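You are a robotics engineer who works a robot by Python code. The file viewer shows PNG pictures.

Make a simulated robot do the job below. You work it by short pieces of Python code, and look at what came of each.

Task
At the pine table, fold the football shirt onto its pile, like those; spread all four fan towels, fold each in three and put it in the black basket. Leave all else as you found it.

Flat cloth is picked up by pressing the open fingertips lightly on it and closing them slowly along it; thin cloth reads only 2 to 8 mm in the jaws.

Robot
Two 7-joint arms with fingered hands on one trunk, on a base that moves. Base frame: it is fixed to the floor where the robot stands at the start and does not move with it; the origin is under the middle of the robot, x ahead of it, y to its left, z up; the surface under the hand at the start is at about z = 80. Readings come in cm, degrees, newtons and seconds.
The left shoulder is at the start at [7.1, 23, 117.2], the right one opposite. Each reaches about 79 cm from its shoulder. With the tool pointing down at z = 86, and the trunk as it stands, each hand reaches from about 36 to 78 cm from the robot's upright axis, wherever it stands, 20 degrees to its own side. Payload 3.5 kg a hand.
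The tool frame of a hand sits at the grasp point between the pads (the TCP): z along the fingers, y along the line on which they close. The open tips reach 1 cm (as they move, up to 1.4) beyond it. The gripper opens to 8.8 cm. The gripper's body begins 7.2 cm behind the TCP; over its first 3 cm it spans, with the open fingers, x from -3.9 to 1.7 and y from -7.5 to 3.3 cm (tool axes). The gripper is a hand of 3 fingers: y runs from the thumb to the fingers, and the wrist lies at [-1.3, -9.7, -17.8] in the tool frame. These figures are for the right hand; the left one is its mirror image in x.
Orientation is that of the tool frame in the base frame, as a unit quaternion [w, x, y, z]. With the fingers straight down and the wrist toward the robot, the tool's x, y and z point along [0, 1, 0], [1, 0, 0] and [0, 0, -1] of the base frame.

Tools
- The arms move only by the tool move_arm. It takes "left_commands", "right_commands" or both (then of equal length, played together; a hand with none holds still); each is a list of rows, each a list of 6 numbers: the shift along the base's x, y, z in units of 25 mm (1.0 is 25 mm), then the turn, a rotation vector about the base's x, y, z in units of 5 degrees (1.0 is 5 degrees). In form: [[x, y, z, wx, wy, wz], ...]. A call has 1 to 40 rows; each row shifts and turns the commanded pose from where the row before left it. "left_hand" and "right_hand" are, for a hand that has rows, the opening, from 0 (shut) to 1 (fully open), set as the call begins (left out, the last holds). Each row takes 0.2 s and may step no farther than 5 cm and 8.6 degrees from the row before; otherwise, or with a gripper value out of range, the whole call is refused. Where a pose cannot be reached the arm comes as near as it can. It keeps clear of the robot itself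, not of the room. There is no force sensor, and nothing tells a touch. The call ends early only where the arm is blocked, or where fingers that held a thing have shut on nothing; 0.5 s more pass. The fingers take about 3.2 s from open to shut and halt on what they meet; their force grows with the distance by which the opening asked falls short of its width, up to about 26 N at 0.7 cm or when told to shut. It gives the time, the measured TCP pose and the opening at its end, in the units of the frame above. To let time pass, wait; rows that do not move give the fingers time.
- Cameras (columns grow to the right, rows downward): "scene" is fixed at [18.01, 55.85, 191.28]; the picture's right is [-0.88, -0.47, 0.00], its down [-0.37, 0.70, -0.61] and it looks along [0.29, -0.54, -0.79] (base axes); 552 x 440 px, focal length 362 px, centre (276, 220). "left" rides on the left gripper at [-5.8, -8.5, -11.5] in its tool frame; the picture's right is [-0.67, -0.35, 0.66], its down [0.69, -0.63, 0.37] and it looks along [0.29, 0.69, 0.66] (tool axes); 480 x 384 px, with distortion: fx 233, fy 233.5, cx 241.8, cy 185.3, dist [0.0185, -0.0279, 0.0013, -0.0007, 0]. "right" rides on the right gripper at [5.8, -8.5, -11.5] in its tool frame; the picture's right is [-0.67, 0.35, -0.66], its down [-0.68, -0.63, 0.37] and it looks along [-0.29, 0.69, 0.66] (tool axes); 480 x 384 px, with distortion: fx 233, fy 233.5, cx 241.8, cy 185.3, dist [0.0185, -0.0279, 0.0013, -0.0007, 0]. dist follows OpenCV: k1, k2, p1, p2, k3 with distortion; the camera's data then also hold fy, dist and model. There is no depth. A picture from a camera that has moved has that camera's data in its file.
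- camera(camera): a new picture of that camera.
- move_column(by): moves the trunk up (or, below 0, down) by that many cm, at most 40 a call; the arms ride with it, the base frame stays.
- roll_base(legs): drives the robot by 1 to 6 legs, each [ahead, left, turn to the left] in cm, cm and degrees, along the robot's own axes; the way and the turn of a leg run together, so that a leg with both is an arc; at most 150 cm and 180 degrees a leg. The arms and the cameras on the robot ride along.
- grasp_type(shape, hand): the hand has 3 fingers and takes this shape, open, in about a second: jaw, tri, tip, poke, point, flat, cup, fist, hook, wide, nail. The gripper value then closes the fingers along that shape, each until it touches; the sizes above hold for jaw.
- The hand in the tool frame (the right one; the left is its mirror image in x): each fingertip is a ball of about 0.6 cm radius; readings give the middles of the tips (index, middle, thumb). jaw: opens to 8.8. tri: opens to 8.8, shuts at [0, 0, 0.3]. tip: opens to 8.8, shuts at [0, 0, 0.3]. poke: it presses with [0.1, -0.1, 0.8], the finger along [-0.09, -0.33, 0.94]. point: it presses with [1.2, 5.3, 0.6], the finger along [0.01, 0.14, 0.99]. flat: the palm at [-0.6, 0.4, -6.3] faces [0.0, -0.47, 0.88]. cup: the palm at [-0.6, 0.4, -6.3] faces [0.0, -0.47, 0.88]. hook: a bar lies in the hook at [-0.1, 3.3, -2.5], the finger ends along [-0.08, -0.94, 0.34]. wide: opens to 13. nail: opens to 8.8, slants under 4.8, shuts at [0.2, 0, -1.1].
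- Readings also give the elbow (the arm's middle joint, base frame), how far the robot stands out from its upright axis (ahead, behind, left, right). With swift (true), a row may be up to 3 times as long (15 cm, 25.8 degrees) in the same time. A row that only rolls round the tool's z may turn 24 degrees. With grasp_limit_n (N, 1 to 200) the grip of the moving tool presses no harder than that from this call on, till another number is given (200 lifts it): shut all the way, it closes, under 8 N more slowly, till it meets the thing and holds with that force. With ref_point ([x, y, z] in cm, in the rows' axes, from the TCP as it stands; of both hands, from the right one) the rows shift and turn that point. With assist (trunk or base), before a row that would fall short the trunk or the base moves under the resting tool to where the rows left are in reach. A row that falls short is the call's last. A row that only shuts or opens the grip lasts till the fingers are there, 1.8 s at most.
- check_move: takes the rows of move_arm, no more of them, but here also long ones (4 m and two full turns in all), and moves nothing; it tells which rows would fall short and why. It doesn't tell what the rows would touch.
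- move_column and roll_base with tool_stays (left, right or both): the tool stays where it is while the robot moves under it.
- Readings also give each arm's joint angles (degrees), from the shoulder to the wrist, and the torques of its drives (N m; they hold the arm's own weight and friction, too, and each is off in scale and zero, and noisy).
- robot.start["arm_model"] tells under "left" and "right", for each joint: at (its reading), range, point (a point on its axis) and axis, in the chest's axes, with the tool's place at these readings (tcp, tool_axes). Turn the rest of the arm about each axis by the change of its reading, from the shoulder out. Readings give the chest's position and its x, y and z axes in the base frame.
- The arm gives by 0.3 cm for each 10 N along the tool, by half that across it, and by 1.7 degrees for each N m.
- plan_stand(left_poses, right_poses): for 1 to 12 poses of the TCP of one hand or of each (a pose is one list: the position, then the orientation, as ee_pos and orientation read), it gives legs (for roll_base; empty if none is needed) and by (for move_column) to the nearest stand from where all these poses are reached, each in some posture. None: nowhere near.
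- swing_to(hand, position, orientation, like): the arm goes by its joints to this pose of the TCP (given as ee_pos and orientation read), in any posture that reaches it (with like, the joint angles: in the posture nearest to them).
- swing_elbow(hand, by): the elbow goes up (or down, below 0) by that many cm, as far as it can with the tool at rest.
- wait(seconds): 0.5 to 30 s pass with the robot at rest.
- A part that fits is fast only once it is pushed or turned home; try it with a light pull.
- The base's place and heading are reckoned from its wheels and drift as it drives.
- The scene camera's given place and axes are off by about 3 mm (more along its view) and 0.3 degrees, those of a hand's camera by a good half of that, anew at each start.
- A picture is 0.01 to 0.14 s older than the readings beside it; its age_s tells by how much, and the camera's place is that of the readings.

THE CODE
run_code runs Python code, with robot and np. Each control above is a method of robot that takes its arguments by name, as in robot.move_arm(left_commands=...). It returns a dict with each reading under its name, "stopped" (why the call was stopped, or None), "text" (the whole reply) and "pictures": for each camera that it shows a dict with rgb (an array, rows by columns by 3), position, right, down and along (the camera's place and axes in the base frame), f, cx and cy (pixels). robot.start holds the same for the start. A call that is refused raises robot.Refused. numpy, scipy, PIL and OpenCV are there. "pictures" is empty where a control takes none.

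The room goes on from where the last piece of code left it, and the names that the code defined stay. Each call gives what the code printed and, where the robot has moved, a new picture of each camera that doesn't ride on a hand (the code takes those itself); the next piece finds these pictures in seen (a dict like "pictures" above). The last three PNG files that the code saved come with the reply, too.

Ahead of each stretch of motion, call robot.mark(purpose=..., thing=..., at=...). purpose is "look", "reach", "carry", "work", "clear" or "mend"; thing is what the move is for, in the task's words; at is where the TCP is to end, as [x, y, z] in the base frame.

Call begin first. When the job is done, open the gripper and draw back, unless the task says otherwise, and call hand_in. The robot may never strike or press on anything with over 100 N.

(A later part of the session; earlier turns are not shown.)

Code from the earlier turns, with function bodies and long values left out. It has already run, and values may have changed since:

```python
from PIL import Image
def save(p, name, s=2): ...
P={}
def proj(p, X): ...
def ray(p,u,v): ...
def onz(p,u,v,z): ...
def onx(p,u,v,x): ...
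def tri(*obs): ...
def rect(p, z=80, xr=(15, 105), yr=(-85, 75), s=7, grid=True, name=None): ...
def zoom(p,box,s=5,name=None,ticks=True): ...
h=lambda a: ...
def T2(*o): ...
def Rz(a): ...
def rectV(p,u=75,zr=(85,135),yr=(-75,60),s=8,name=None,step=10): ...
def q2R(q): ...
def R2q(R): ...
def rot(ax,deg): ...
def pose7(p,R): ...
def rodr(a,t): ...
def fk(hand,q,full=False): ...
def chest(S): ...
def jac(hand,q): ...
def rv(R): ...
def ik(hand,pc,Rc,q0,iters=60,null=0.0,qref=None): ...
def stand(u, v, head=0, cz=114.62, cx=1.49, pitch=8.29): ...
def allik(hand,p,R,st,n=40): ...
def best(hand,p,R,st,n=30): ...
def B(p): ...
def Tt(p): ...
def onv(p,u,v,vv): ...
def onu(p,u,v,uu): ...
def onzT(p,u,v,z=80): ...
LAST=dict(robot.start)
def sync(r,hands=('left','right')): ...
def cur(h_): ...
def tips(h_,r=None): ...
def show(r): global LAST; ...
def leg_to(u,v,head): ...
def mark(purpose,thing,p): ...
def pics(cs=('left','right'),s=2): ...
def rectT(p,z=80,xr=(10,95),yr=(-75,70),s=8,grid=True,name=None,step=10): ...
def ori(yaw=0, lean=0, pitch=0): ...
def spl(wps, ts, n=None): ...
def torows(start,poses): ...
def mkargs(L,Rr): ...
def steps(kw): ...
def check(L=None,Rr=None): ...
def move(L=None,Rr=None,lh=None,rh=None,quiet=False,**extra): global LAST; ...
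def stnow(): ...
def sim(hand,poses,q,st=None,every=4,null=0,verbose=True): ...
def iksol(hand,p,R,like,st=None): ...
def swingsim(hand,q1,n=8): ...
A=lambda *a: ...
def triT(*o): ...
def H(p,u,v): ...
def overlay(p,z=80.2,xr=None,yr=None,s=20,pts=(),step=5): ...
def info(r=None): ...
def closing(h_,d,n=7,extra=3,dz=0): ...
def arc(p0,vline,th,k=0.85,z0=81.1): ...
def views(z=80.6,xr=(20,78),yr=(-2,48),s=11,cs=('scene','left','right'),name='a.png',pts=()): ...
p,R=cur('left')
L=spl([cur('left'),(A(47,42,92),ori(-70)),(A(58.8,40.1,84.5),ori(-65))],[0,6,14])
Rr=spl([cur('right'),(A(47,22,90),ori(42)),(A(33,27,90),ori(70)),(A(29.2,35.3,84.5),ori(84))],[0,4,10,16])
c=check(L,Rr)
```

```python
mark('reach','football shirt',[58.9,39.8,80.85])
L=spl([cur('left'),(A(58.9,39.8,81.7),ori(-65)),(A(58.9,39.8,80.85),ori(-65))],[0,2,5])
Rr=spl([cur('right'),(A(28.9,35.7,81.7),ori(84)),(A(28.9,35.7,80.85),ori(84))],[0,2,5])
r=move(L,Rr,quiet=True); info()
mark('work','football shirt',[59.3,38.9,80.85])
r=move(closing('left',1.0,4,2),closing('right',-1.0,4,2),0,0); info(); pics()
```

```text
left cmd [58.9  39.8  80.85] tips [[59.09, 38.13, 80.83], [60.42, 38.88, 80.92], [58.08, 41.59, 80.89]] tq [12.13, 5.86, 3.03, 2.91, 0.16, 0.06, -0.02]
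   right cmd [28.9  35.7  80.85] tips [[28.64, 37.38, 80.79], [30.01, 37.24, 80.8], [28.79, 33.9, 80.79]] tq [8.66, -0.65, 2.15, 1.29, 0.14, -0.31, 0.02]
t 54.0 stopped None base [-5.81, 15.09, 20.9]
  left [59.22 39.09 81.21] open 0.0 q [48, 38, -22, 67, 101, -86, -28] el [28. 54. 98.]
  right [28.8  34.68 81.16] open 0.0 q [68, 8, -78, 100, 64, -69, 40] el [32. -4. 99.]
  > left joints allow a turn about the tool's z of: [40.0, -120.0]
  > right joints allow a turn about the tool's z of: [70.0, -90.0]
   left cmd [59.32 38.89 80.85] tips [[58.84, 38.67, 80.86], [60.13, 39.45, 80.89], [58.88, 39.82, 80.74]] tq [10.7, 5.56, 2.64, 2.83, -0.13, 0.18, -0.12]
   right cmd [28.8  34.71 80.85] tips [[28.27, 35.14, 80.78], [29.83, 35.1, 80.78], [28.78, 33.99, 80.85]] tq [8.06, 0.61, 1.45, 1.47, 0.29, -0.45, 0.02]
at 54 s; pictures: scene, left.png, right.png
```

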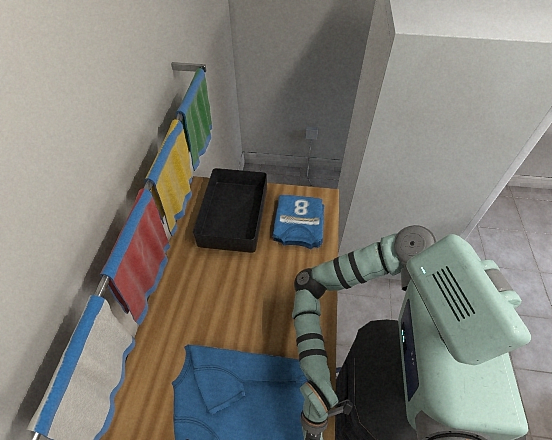

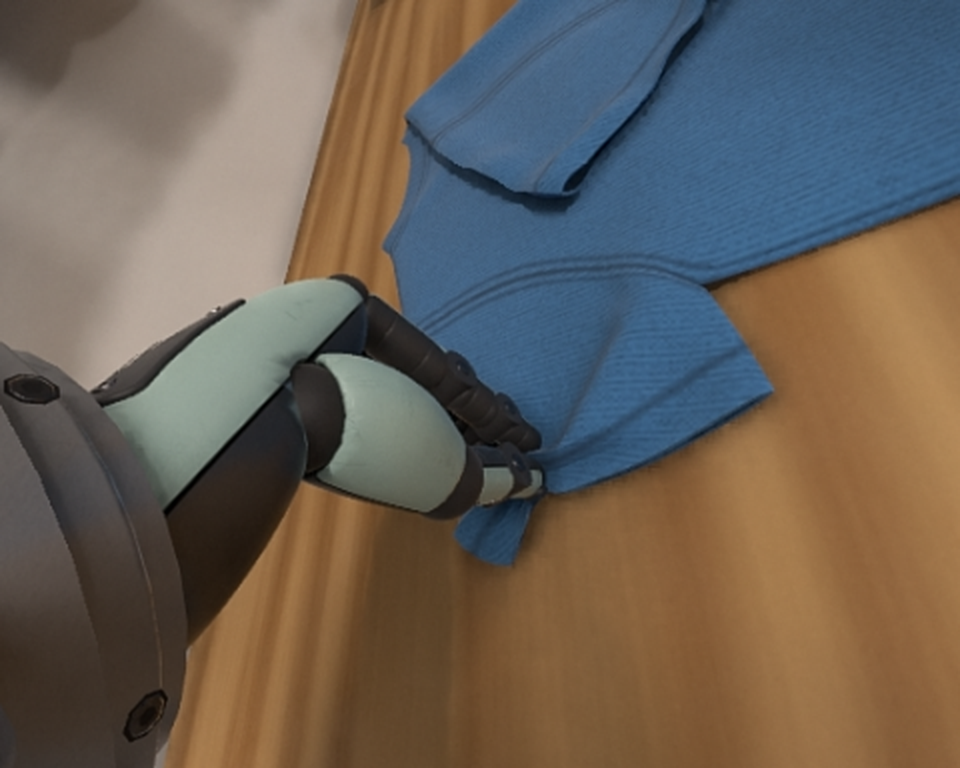

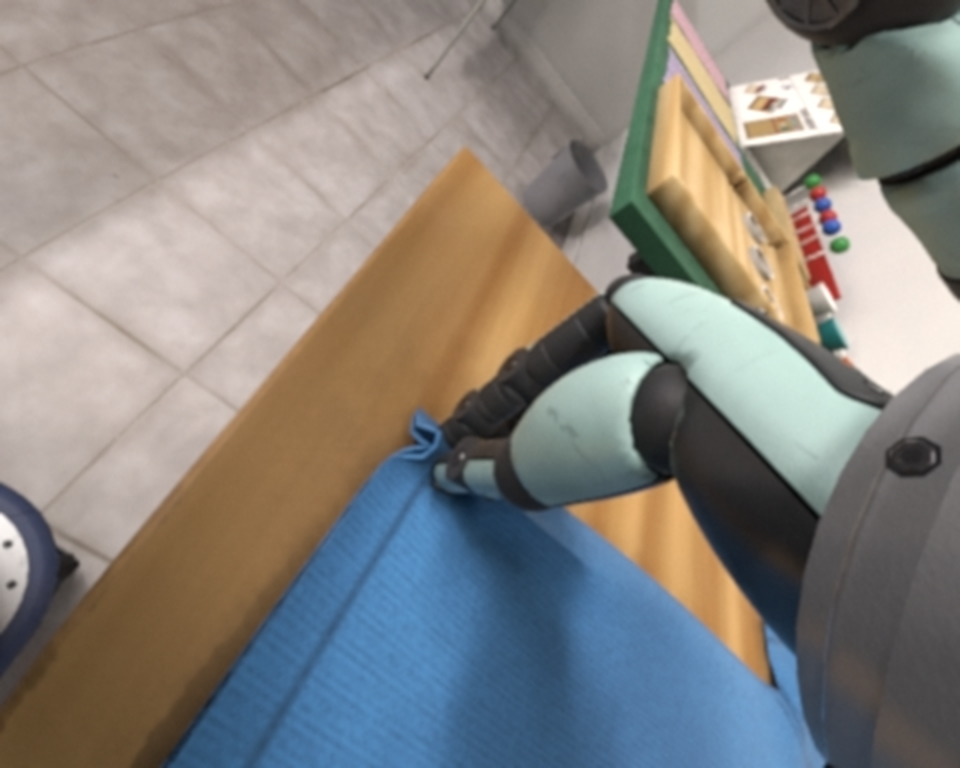

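```python
def arc2(p0,p1,hgt,n,R_of,th1=180):
    out=[]
    for i in range(1,n+1):
        s=i/n; t=np.pi*s; w=(1-np.cos(t))/2
        p=p0+(p1-p0)*w; p=p+A(0,0,hgt*np.sin(t))
        out.append((p,R_of(s)))
    return out
L=arc2(A(59.3,38.9,81.1),A(58.0,18.0,83.8),7.6,16,lambda s:ori(-65-8*s,-45*s))
Rr=arc2(A(28.8,34.7,81.1),A(28.1,26.9,82.7),2.7,16,lambda s:ori(84,-30*s))
o=sim('left',L,np.array(LAST['left_joint angles']),every=5);o=sim('right',Rr,np.array(LAST['right_joint angles']),every=5)
c=check(L,Rr)
if 'every row is in reach' in c['text']:
    mark('work','football shirt',L[-1][0])
    r=move(L,Rr); pics(); P['scene']=robot.camera(camera='scene')['pictures']['scene']; views()
```

```text
left 0 p[59.3, 38.7, 82.6] e0.0 m62(j2) q[50, 39, -24, 68, 99, -87, -24] el[29, 54, 99] wr[56, 47, 101]
  left 5 p[58.9, 32.4, 89.0] e0.0 m60(j2) q[62, 37, -35, 77, 96, -100, -2] el[33, 51, 103] wr[56, 36, 109]
  left 10 p[58.3, 22.6, 89.5] e0.0 m46(j2) q[75, 23, -48, 67, 91, -109, 11] el[36, 42, 106] wr[56, 22, 110]
  left 15 p[58.0, 18.0, 83.8] e0.0 m27(j2) q[81, 4, -56, 39, 82, -105, 4] el[35, 31, 106] wr[56, 12, 103]
  right 0 p[28.8, 34.6, 81.6] e0.0 m32(j2) q[67, 9, -77, 100, 63, -67, 38] el[32, -4, 99] wr[29, 24, 99]
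  right 5 p[28.6, 32.3, 84.1] e0.0 m33(j4) q[61, 17, -74, 111, 58, -60, 36] el[31, -9, 97] wr[29, 19, 100]
  right 10 p[28.3, 28.6, 84.6] e0.0 m25(j4) q[53, 27, -72, 119, 52, -48, 29] el[29, -15, 96] wr[29, 13, 98]
  right 15 p[28.1, 26.9, 82.7] e0.0 m26(j4) q[46, 33, -74, 118, 47, -30, 17] el[26, -19, 94] wr[28, 10, 93]
{'left_commands': (np.float64(2.1), np.float64(2.9), 16), 'right_commands': (np.float64(0.8), np.float64(1.9), 16)} every row is in reach
t 58.6 stopped None base [-5.81, 15.08, 20.9]
  left [57.94 18.12 83.99] open 0.0 q [80, 6, -56, 44, 82, -107, 7] el [ 35.  33. 106.]
  right [28.14 26.88 82.67] open 0.0 q [46, 32, -73, 119, 45, -31, 18] el [ 25. -19.  94.]
  > left joints allow a turn about the tool's z of: [10.0, -100.0]
  > right joints allow a turn about the tool's z of: [70.0, -90.0]
at 59 s; pictures: scene, left.png, right.png, a.png
```

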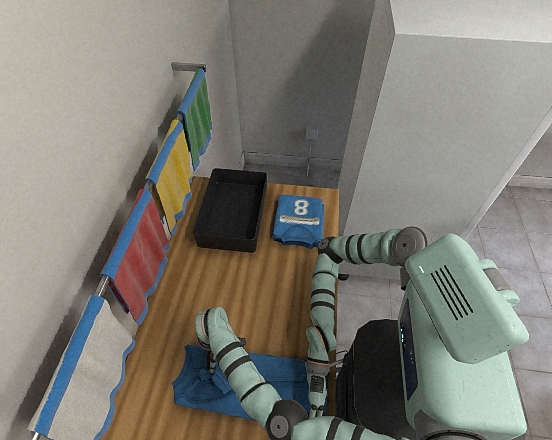

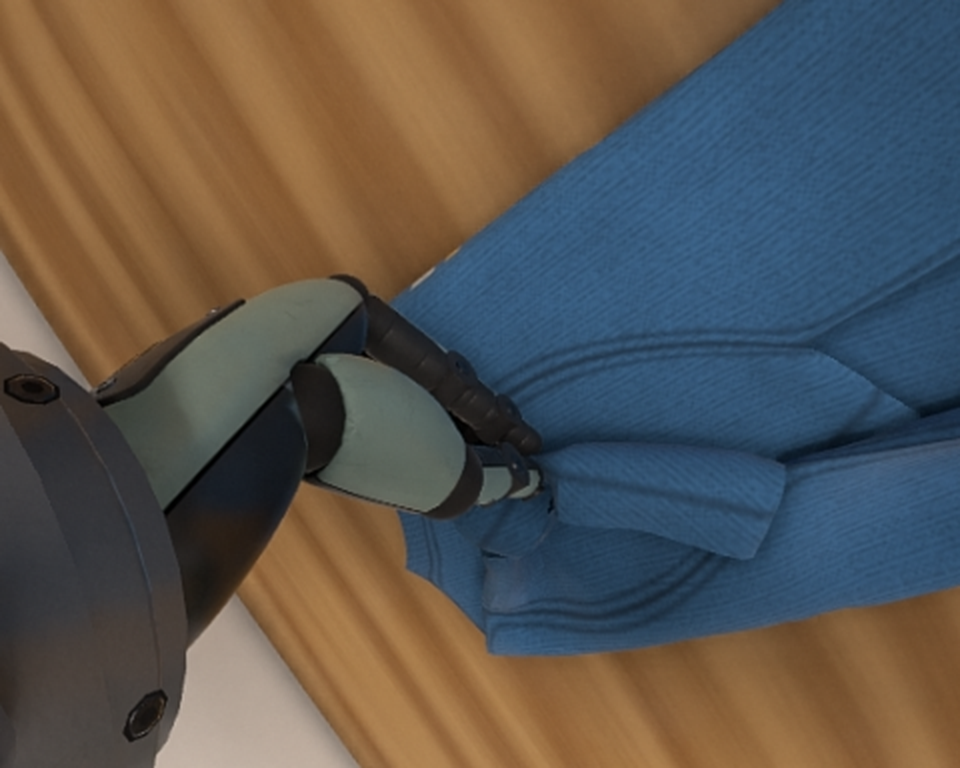

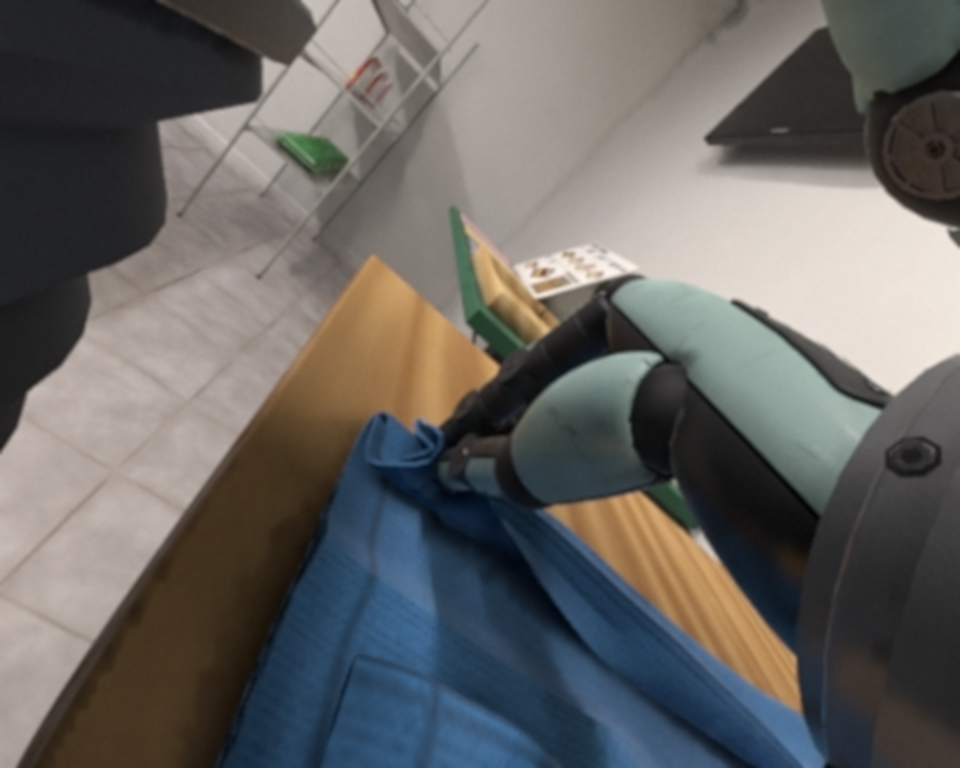

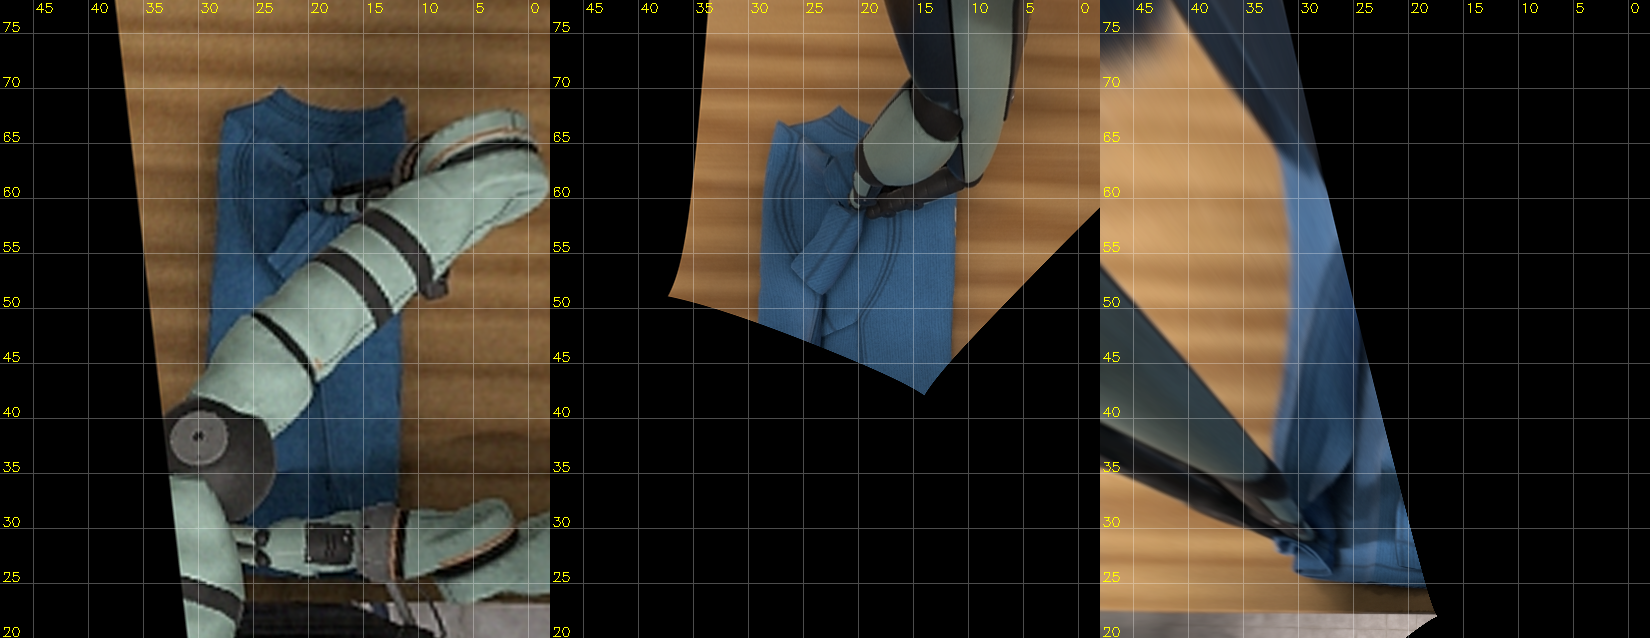

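```python
L=spl([cur('left'),(A(57.9,17.6,83.7),ori(-73,-45)),(A(57,14,84.3),ori(-73,-30)),(A(56,12.5,88),ori(-65,-15))],[0,3,7,11])
Rr=spl([cur('right'),(A(28.1,26.4,82.7),ori(84,-31)),(A(28.2,22.5,83.6),ori(84,-28)),(A(29,19,88),ori(80,-15))],[0,3,7,11])
c=check(L,Rr)
if 'every row is in reach' in c['text']:
    mark('clear','football shirt',L[-1][0])
    r=move(L,Rr,0.2,0.2); pics(); P['scene']=robot.camera(camera='scene')['pictures']['scene']; views()
```

```text
{'left_commands': (np.float64(1.3), np.float64(4.2), 11), 'right_commands': (np.float64(1.7), np.float64(3.4), 11)} every row is in reach
t 61.3 stopped None base [-5.81, 15.08, 20.9]
  left [55.86 12.64 88.27] open 1.91 q [71, 17, -46, 72, 82, -95, 19] el [ 35.  40. 103.]
  right [29.   18.98 87.99] open 1.8 q [57, 46, -69, 135, 60, -54, 36] el [ 28. -24. 101.]
  > left joints allow a turn about the tool's z of: [50.0, -120.0]
  > right joints allow a turn about the tool's z of: [90.0, -270.0]
at 61 s; pictures: scene, left.png, right.png, a.png
```

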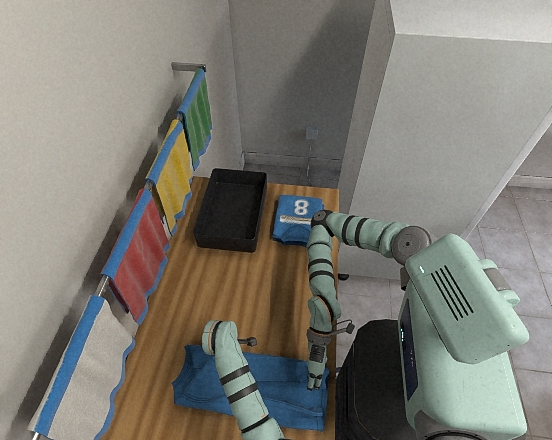

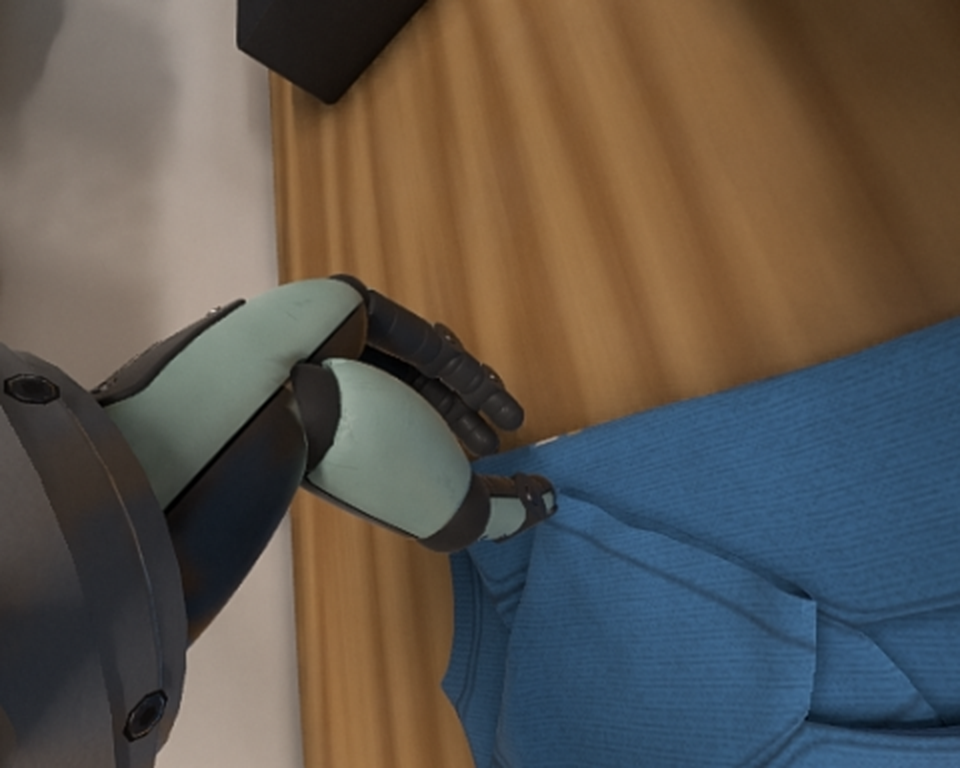

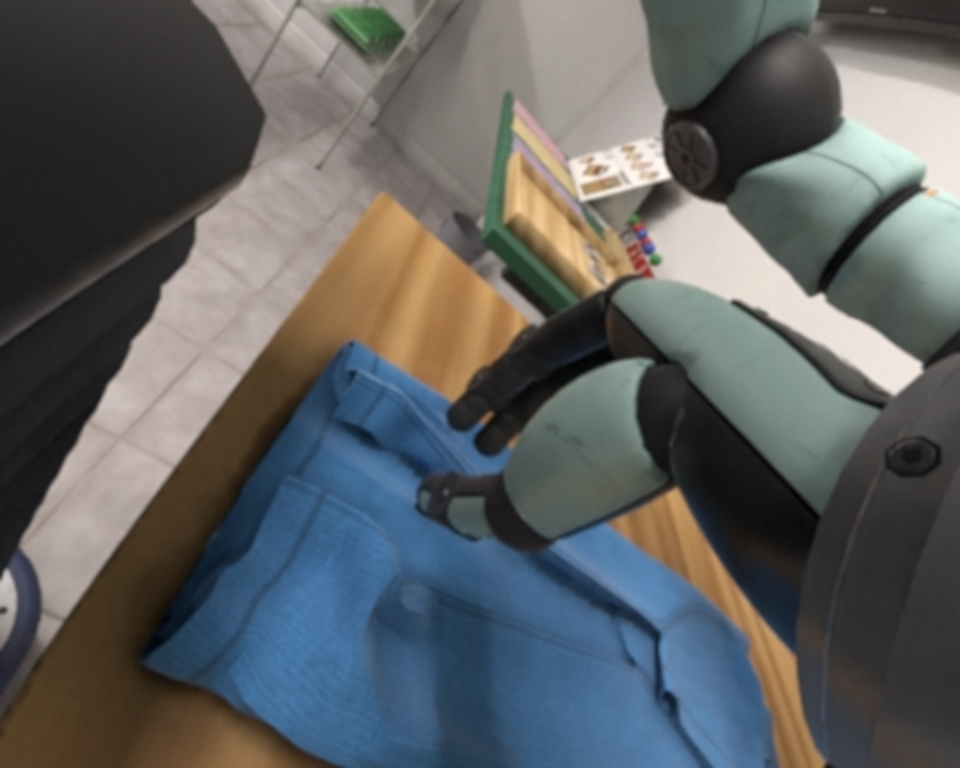

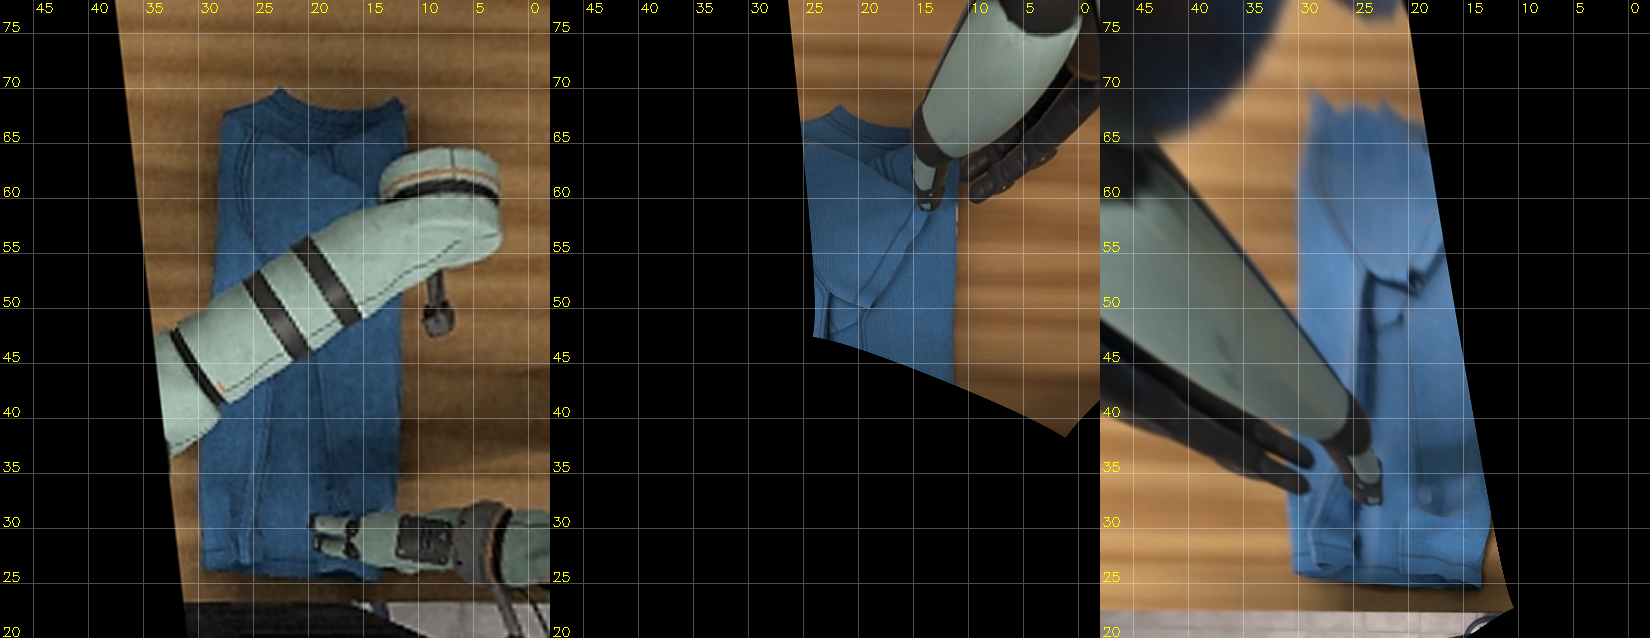

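```python
L=spl([cur('left'),(A(60,21,89),ori(-45,-7)),(A(65.3,25,85.5),ori(-25))],[0,5,11])
Rr=spl([cur('right'),(A(40,10,91),ori(55,-7)),(A(57,10.5,89),ori(32,0)),(A(65.5,13.6,85.5),ori(25))],[0,5,11,15])
c=check(L,Rr)
if 'every row is in reach' in c['text']:
    mark('reach','football shirt',L[-1][0])
    r=move(L,Rr,0.28,0.28); pics(); 
    Image.fromarray(np.hstack([overlay(P['left'],z=80.5,xr=(48,73),yr=(7,32),s=24,pts=tips('left')),overlay(P['right'],z=80.5,xr=(48,73),yr=(7,32),s=24,pts=tips('right'))])).save('a.png')
```

```text
{'left_commands': (np.float64(2.3), np.float64(4.3), 15), 'right_commands': (np.float64(3.4), np.float64(5.2), 15)} every row is in reach
t 65.4 stopped None base [-5.81, 15.09, 20.9]
  left [65.18 25.22 85.73] open 2.41 q [61, 28, -37, 71, 63, -76, 36] el [ 33.  47. 100.]
  right [65.52 13.58 85.47] open 2.38 q [78, 25, -66, 61, 72, -60, 46] el [ 36. -11. 107.]
  > left joints allow a turn about the tool's z of: [50.0, -80.0]
  > right joints allow a turn about the tool's z of: [70.0, -40.0]
at 65 s; pictures: scene, left.png, right.png, a.png
```

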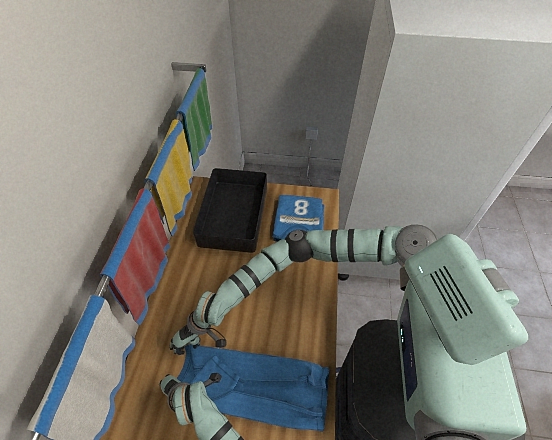

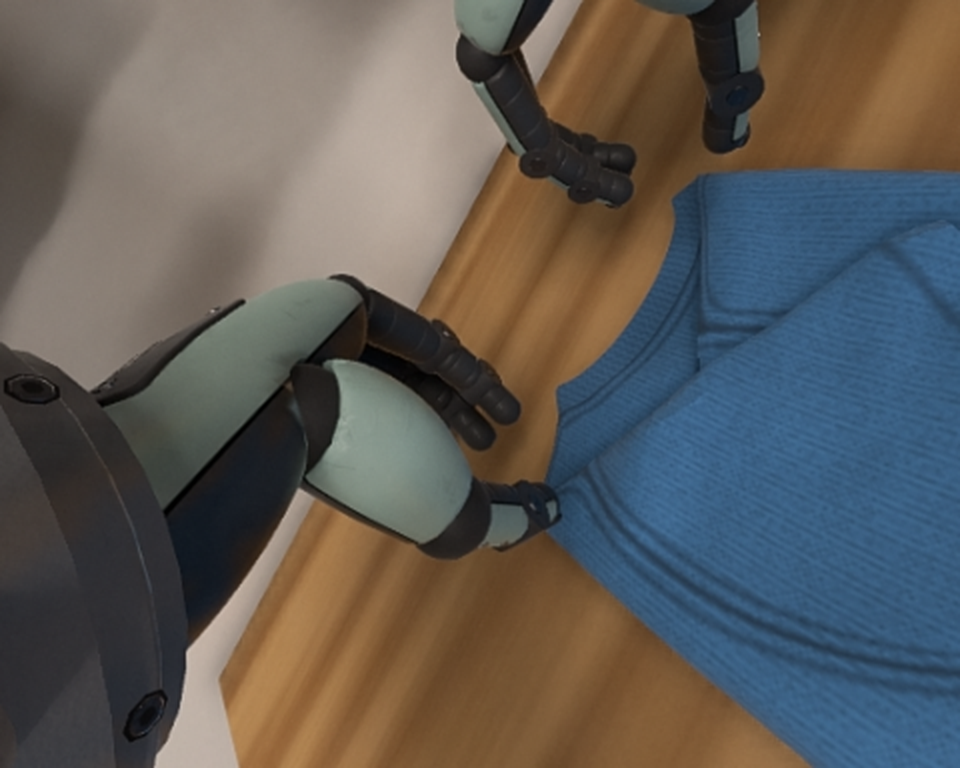

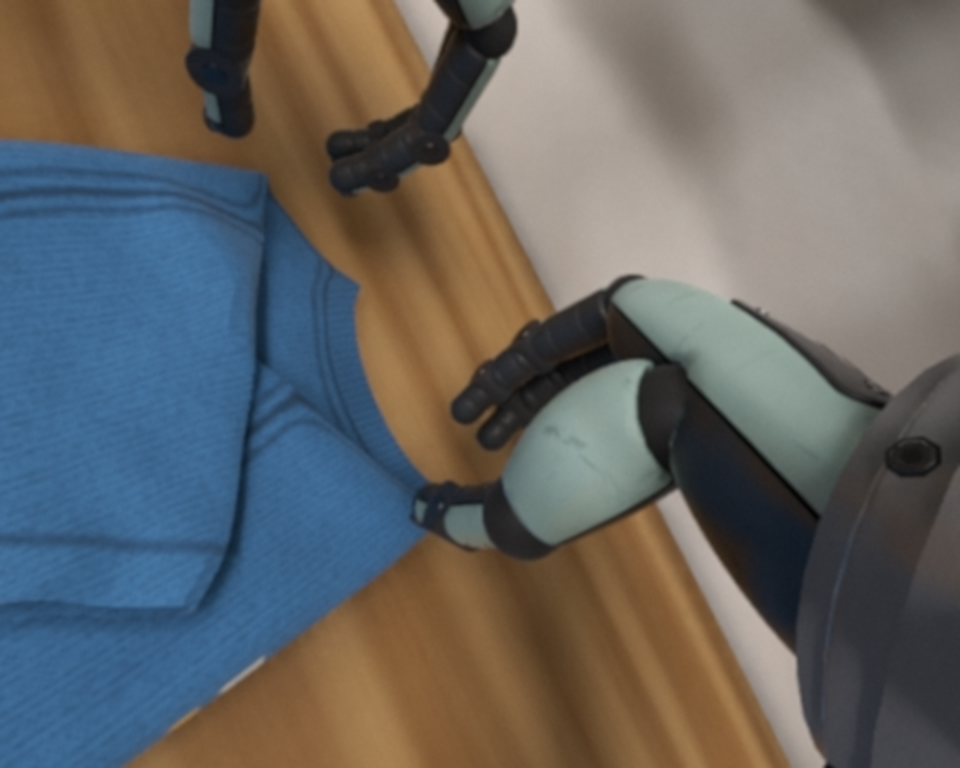

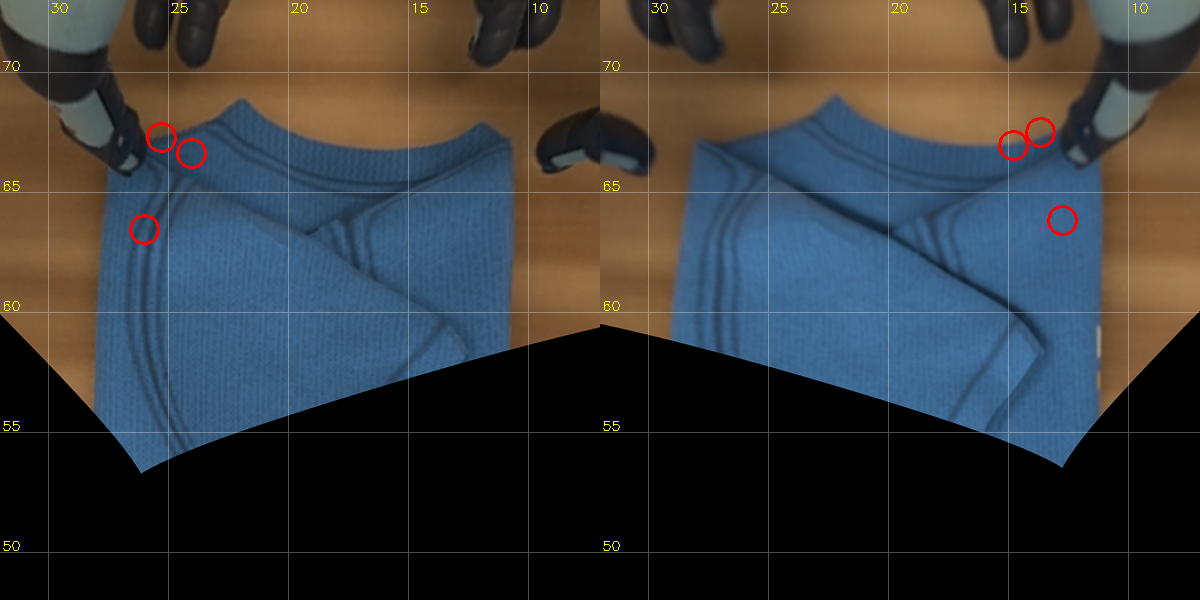

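```python
Rl=ori(-25,0,3); Rq=ori(25,0,3)
mark('reach','football shirt',[64.7,25.1,80.95])
L=spl([cur('left'),(A(64.7,25.1,82),Rl),(A(64.7,25.1,80.95),Rl)],[0,2,5])
Rr=spl([cur('right'),(A(64.9,13.3,82),Rq),(A(64.9,13.3,80.95),Rq)],[0,2,5])
r=move(L,Rr,quiet=True); info()
mark('work','football shirt',[63.8,25.5,80.95])
r=move(closing('left',-1.0,4,3),closing('right',-1.0,4,3),0,0); info(); pics()
```

```text
left cmd [64.7  25.1  80.95] tips [[65.97, 24.11, 80.84], [66.64, 25.37, 80.86], [62.81, 26.1, 81.17]] tq [14.29, 2.56, 2.99, 2.87, 0.05, 0.15, 0.01]
   right cmd [64.9  13.3  80.95] tips [[66.33, 14.47, 80.79], [66.87, 13.33, 80.84], [63.33, 12.51, 81.08]] tq [12.41, 2.23, 2.63, 1.07, 0.09, -0.23, -0.04]
t 68.8 stopped None base [-5.81, 15.09, 20.9]
  left [63.62 25.71 81.42] open 0.0 q [58, 27, -38, 69, 63, -73, 34] el [32. 47. 99.]
  right [63.99 12.9  81.26] open 0.0 q [74, 24, -66, 59, 72, -58, 44] el [ 35. -11. 105.]
  > left joints allow a turn about the tool's z of: [50.0, -90.0]
  > right joints allow a turn about the tool's z of: [70.0, -40.0]
   left cmd [63.79 25.52 80.95] tips [[63.64, 25.12, 80.98], [64.16, 26.47, 80.88], [62.74, 26.07, 81.07]] tq [12.1, 3.75, 3.24, 2.27, -0.24, -0.12, -0.14]
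   right cmd [63.99 12.88 80.95] tips [[63.97, 13.51, 80.89], [64.54, 12.32, 80.79], [63.34, 12.63, 81.0]] tq [11.2, 2.46, 2.44, 0.83, 0.01, -0.2, -0.07]
at 69 s; pictures: scene, left.png, right.png
```

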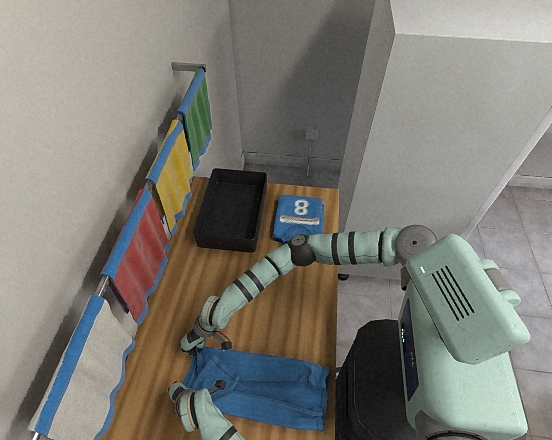

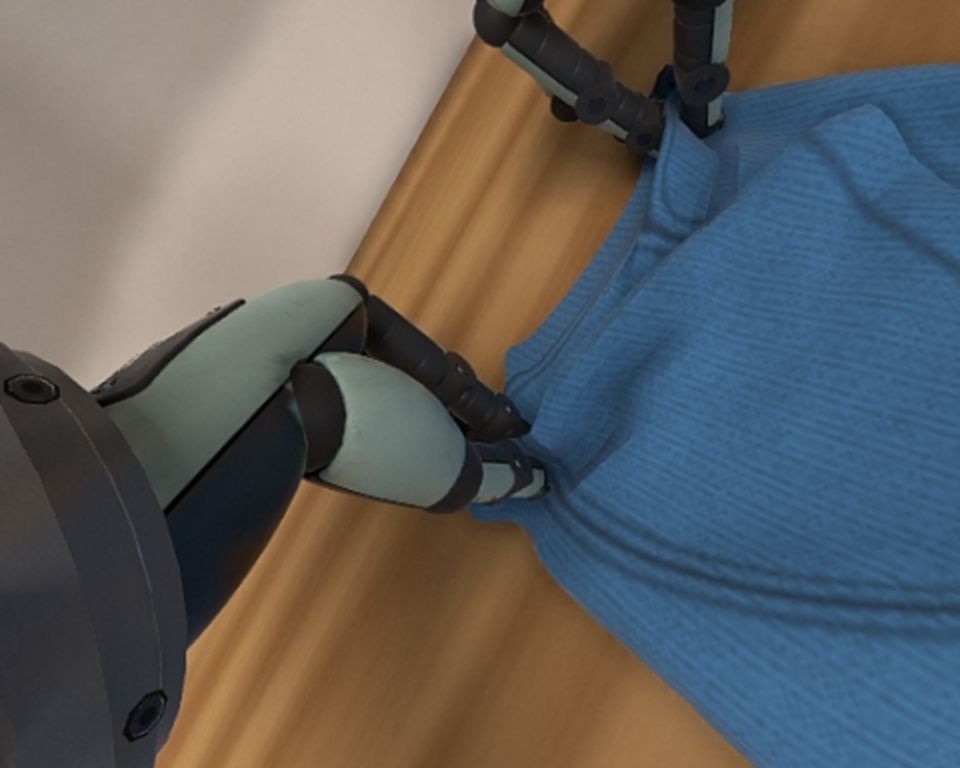

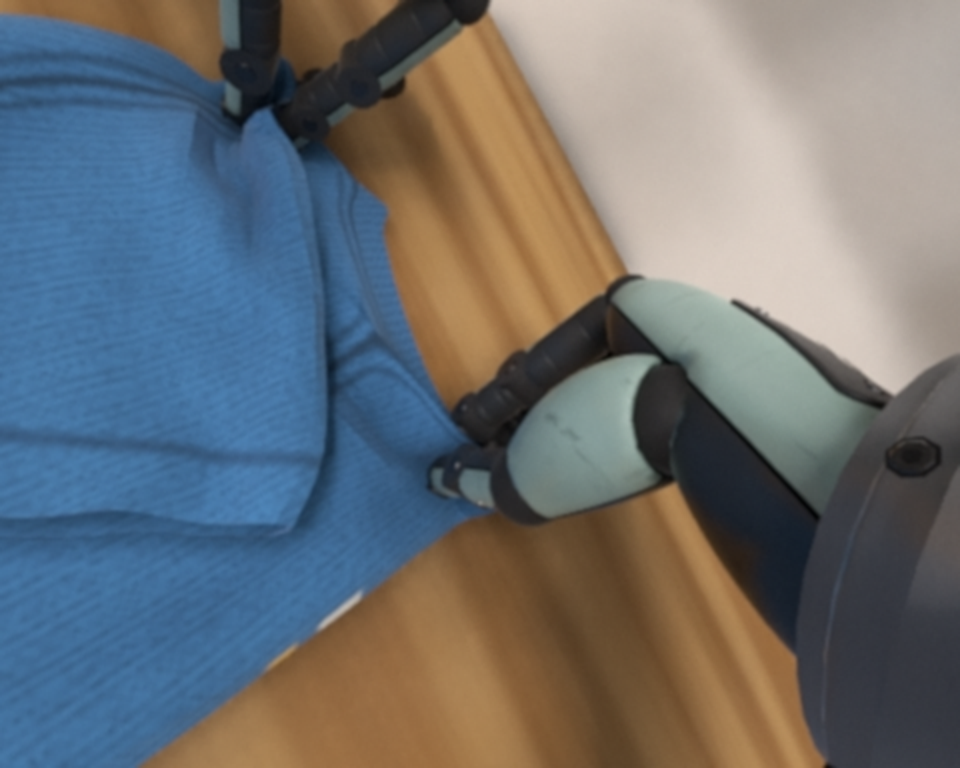

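```python
L=spl([cur('left'),(A(62.8,25.7,85.5),ori(-25,0,0)),(A(58.5,26,91.3),ori(-25,0,-6)),(A(52,26.4,94.5),ori(-25,0,-12))],[0,4,8,12])
Rr=spl([cur('right'),(A(63,13.1,85.5),ori(25,0,0)),(A(58.5,13.3,91.5),ori(25,0,-6)),(A(51.8,13.7,94.8),ori(25,0,-12))],[0,4,8,12])
c=check(L,Rr)
if 'every row is in reach' in c['text']:
    mark('work','football shirt',L[-1][0])
    r=move(L,Rr); pics()
```

```text
{'left_commands': (np.float64(2.0), np.float64(1.5), 12), 'right_commands': (np.float64(2.1), np.float64(1.5), 12)} every row is in reach
t 71.9 stopped None base [-5.81, 15.09, 20.9]
  left [51.84 26.64 94.77] open 0.0 q [48, 42, -33, 121, 62, -99, 66] el [28. 55. 99.]
  right [51.83 13.64 94.82] open 0.0 q [77, 43, -66, 114, 60, -88, 89] el [ 34. -20. 110.]
  > left joints allow a turn about the tool's z of: [290.0, -80.0]
  > right joints allow a turn about the tool's z of: [50.0, -290.0]
at 73 s; pictures: scene, left.png, right.png
```

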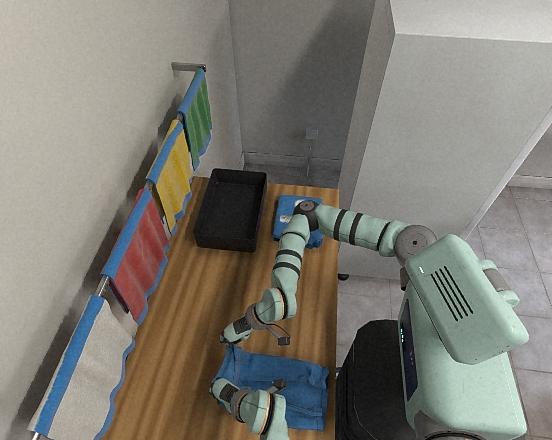

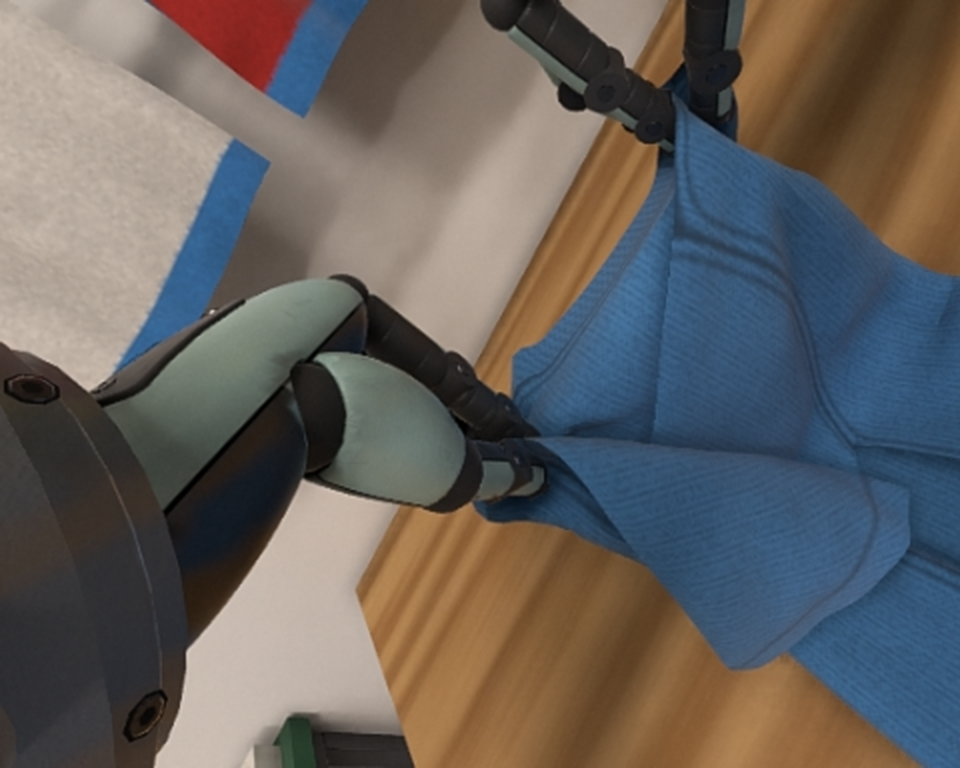

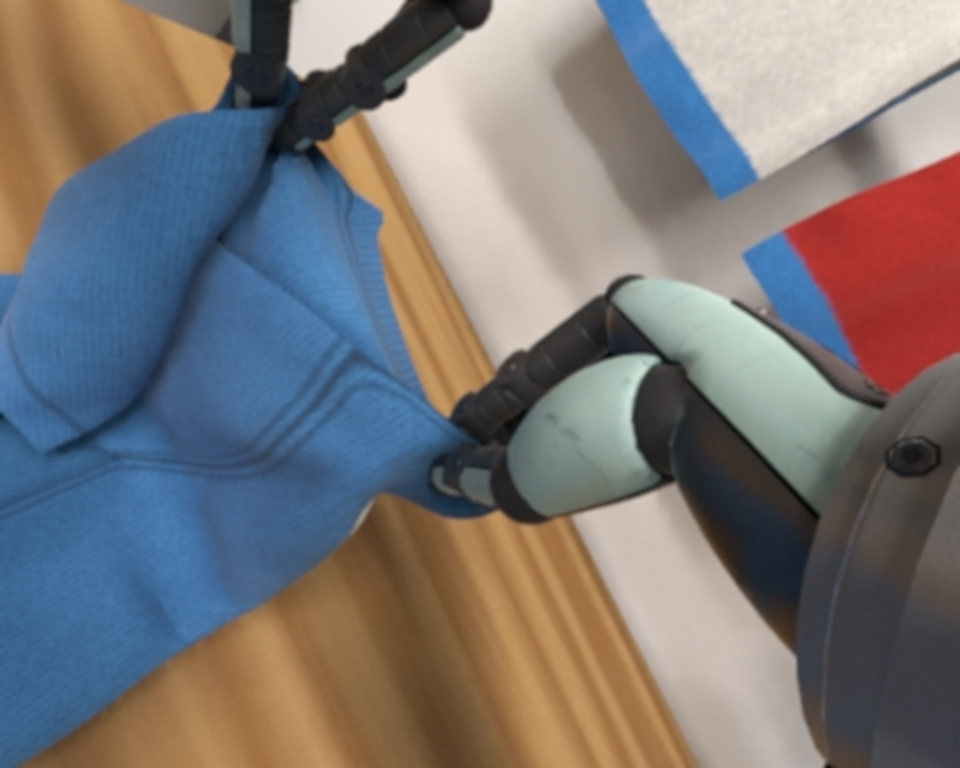

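```python
P['scene']=seen['scene']
print('cuff low',triT(H(P['left'],909,489),H(P['right'],47,451)))
for z in (82,84,86,88): 
    X=onzT(P['left'],h(740),h(668),z); print(z,X.round(1),(proj(P['right'],B(X))*2).round(),proj(P['scene'],B(X)).round())
print('right cuff/armpit',triT(H(P['left'],858,447),H(P['right'],118,462)))
print('neck tip',triT(H(P['left'],514,355),H(P['right'],381,212)))
zoom(P['scene'],(190,320,340,440),7,'a.png')
```

```text
cuff low (array([46.53, 20.87, 81.71]), array([0.15, 0.15]))
82 [48.7 30.  82. ] [ 20. 237.] [240. 420.]
84 [47.8 29.5 84. ] [ 12. 217.] [243. 418.]
86 [47.  29.1 86. ] [  2. 194.] [246. 415.]
88 [46.2 28.6 88. ] [ -9. 165.] [249. 412.]
right cuff/armpit (array([48.82, 19.77, 81.02]), array([0.09, 0.09]))
neck tip (array([54.48, 23.23, 94.67]), array([0.07, 0.07]))
at 73 s; pictures: a.png
```

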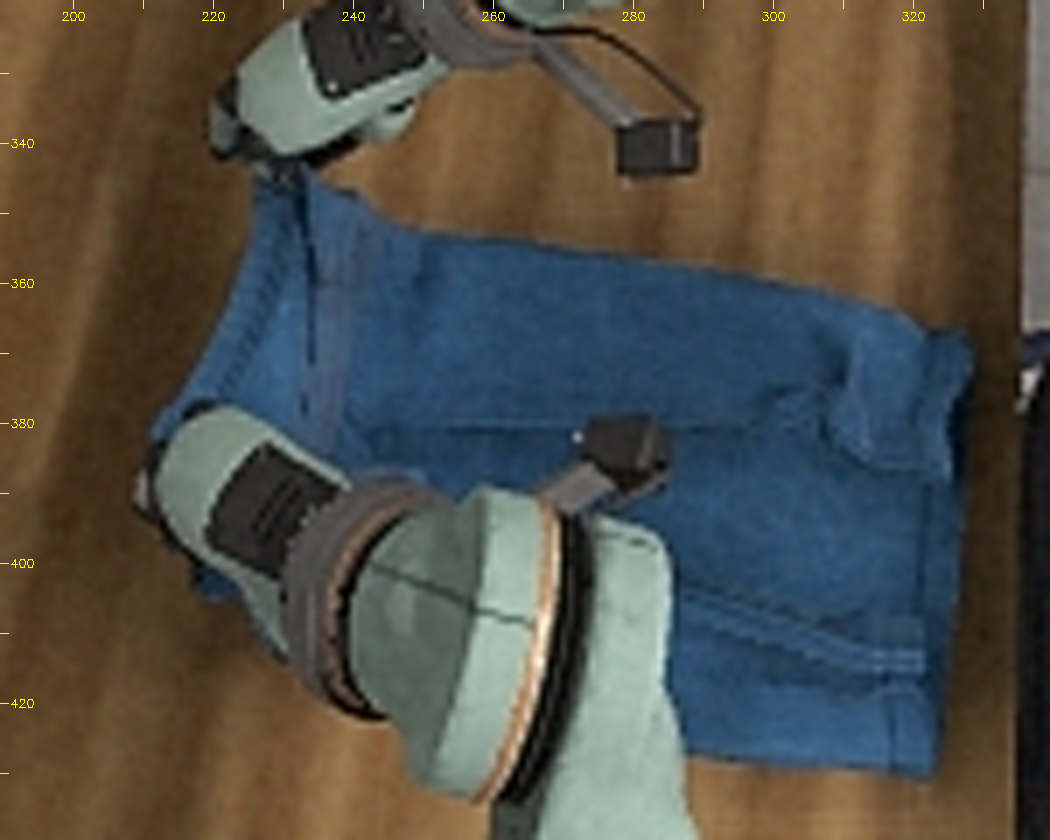

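```python
mark('work','football shirt',[41,27,94.5])
r=robot.roll_base(legs=[[-11,0.3,0]]); show(r); sync(r); pics()
```

```text
t 74.9 stopped None base [-16.28, 11.69, 20.5]
  left [40.98 27.18 94.7 ] open 0.0 q [48, 42, -33, 121, 62, -98, 66] el [17. 56. 99.]
  right [40.96 14.23 94.81] open 0.0 q [77, 43, -66, 114, 61, -88, 89] el [ 23. -19. 110.]
at 76 s; pictures: scene, left.png, right.png
```

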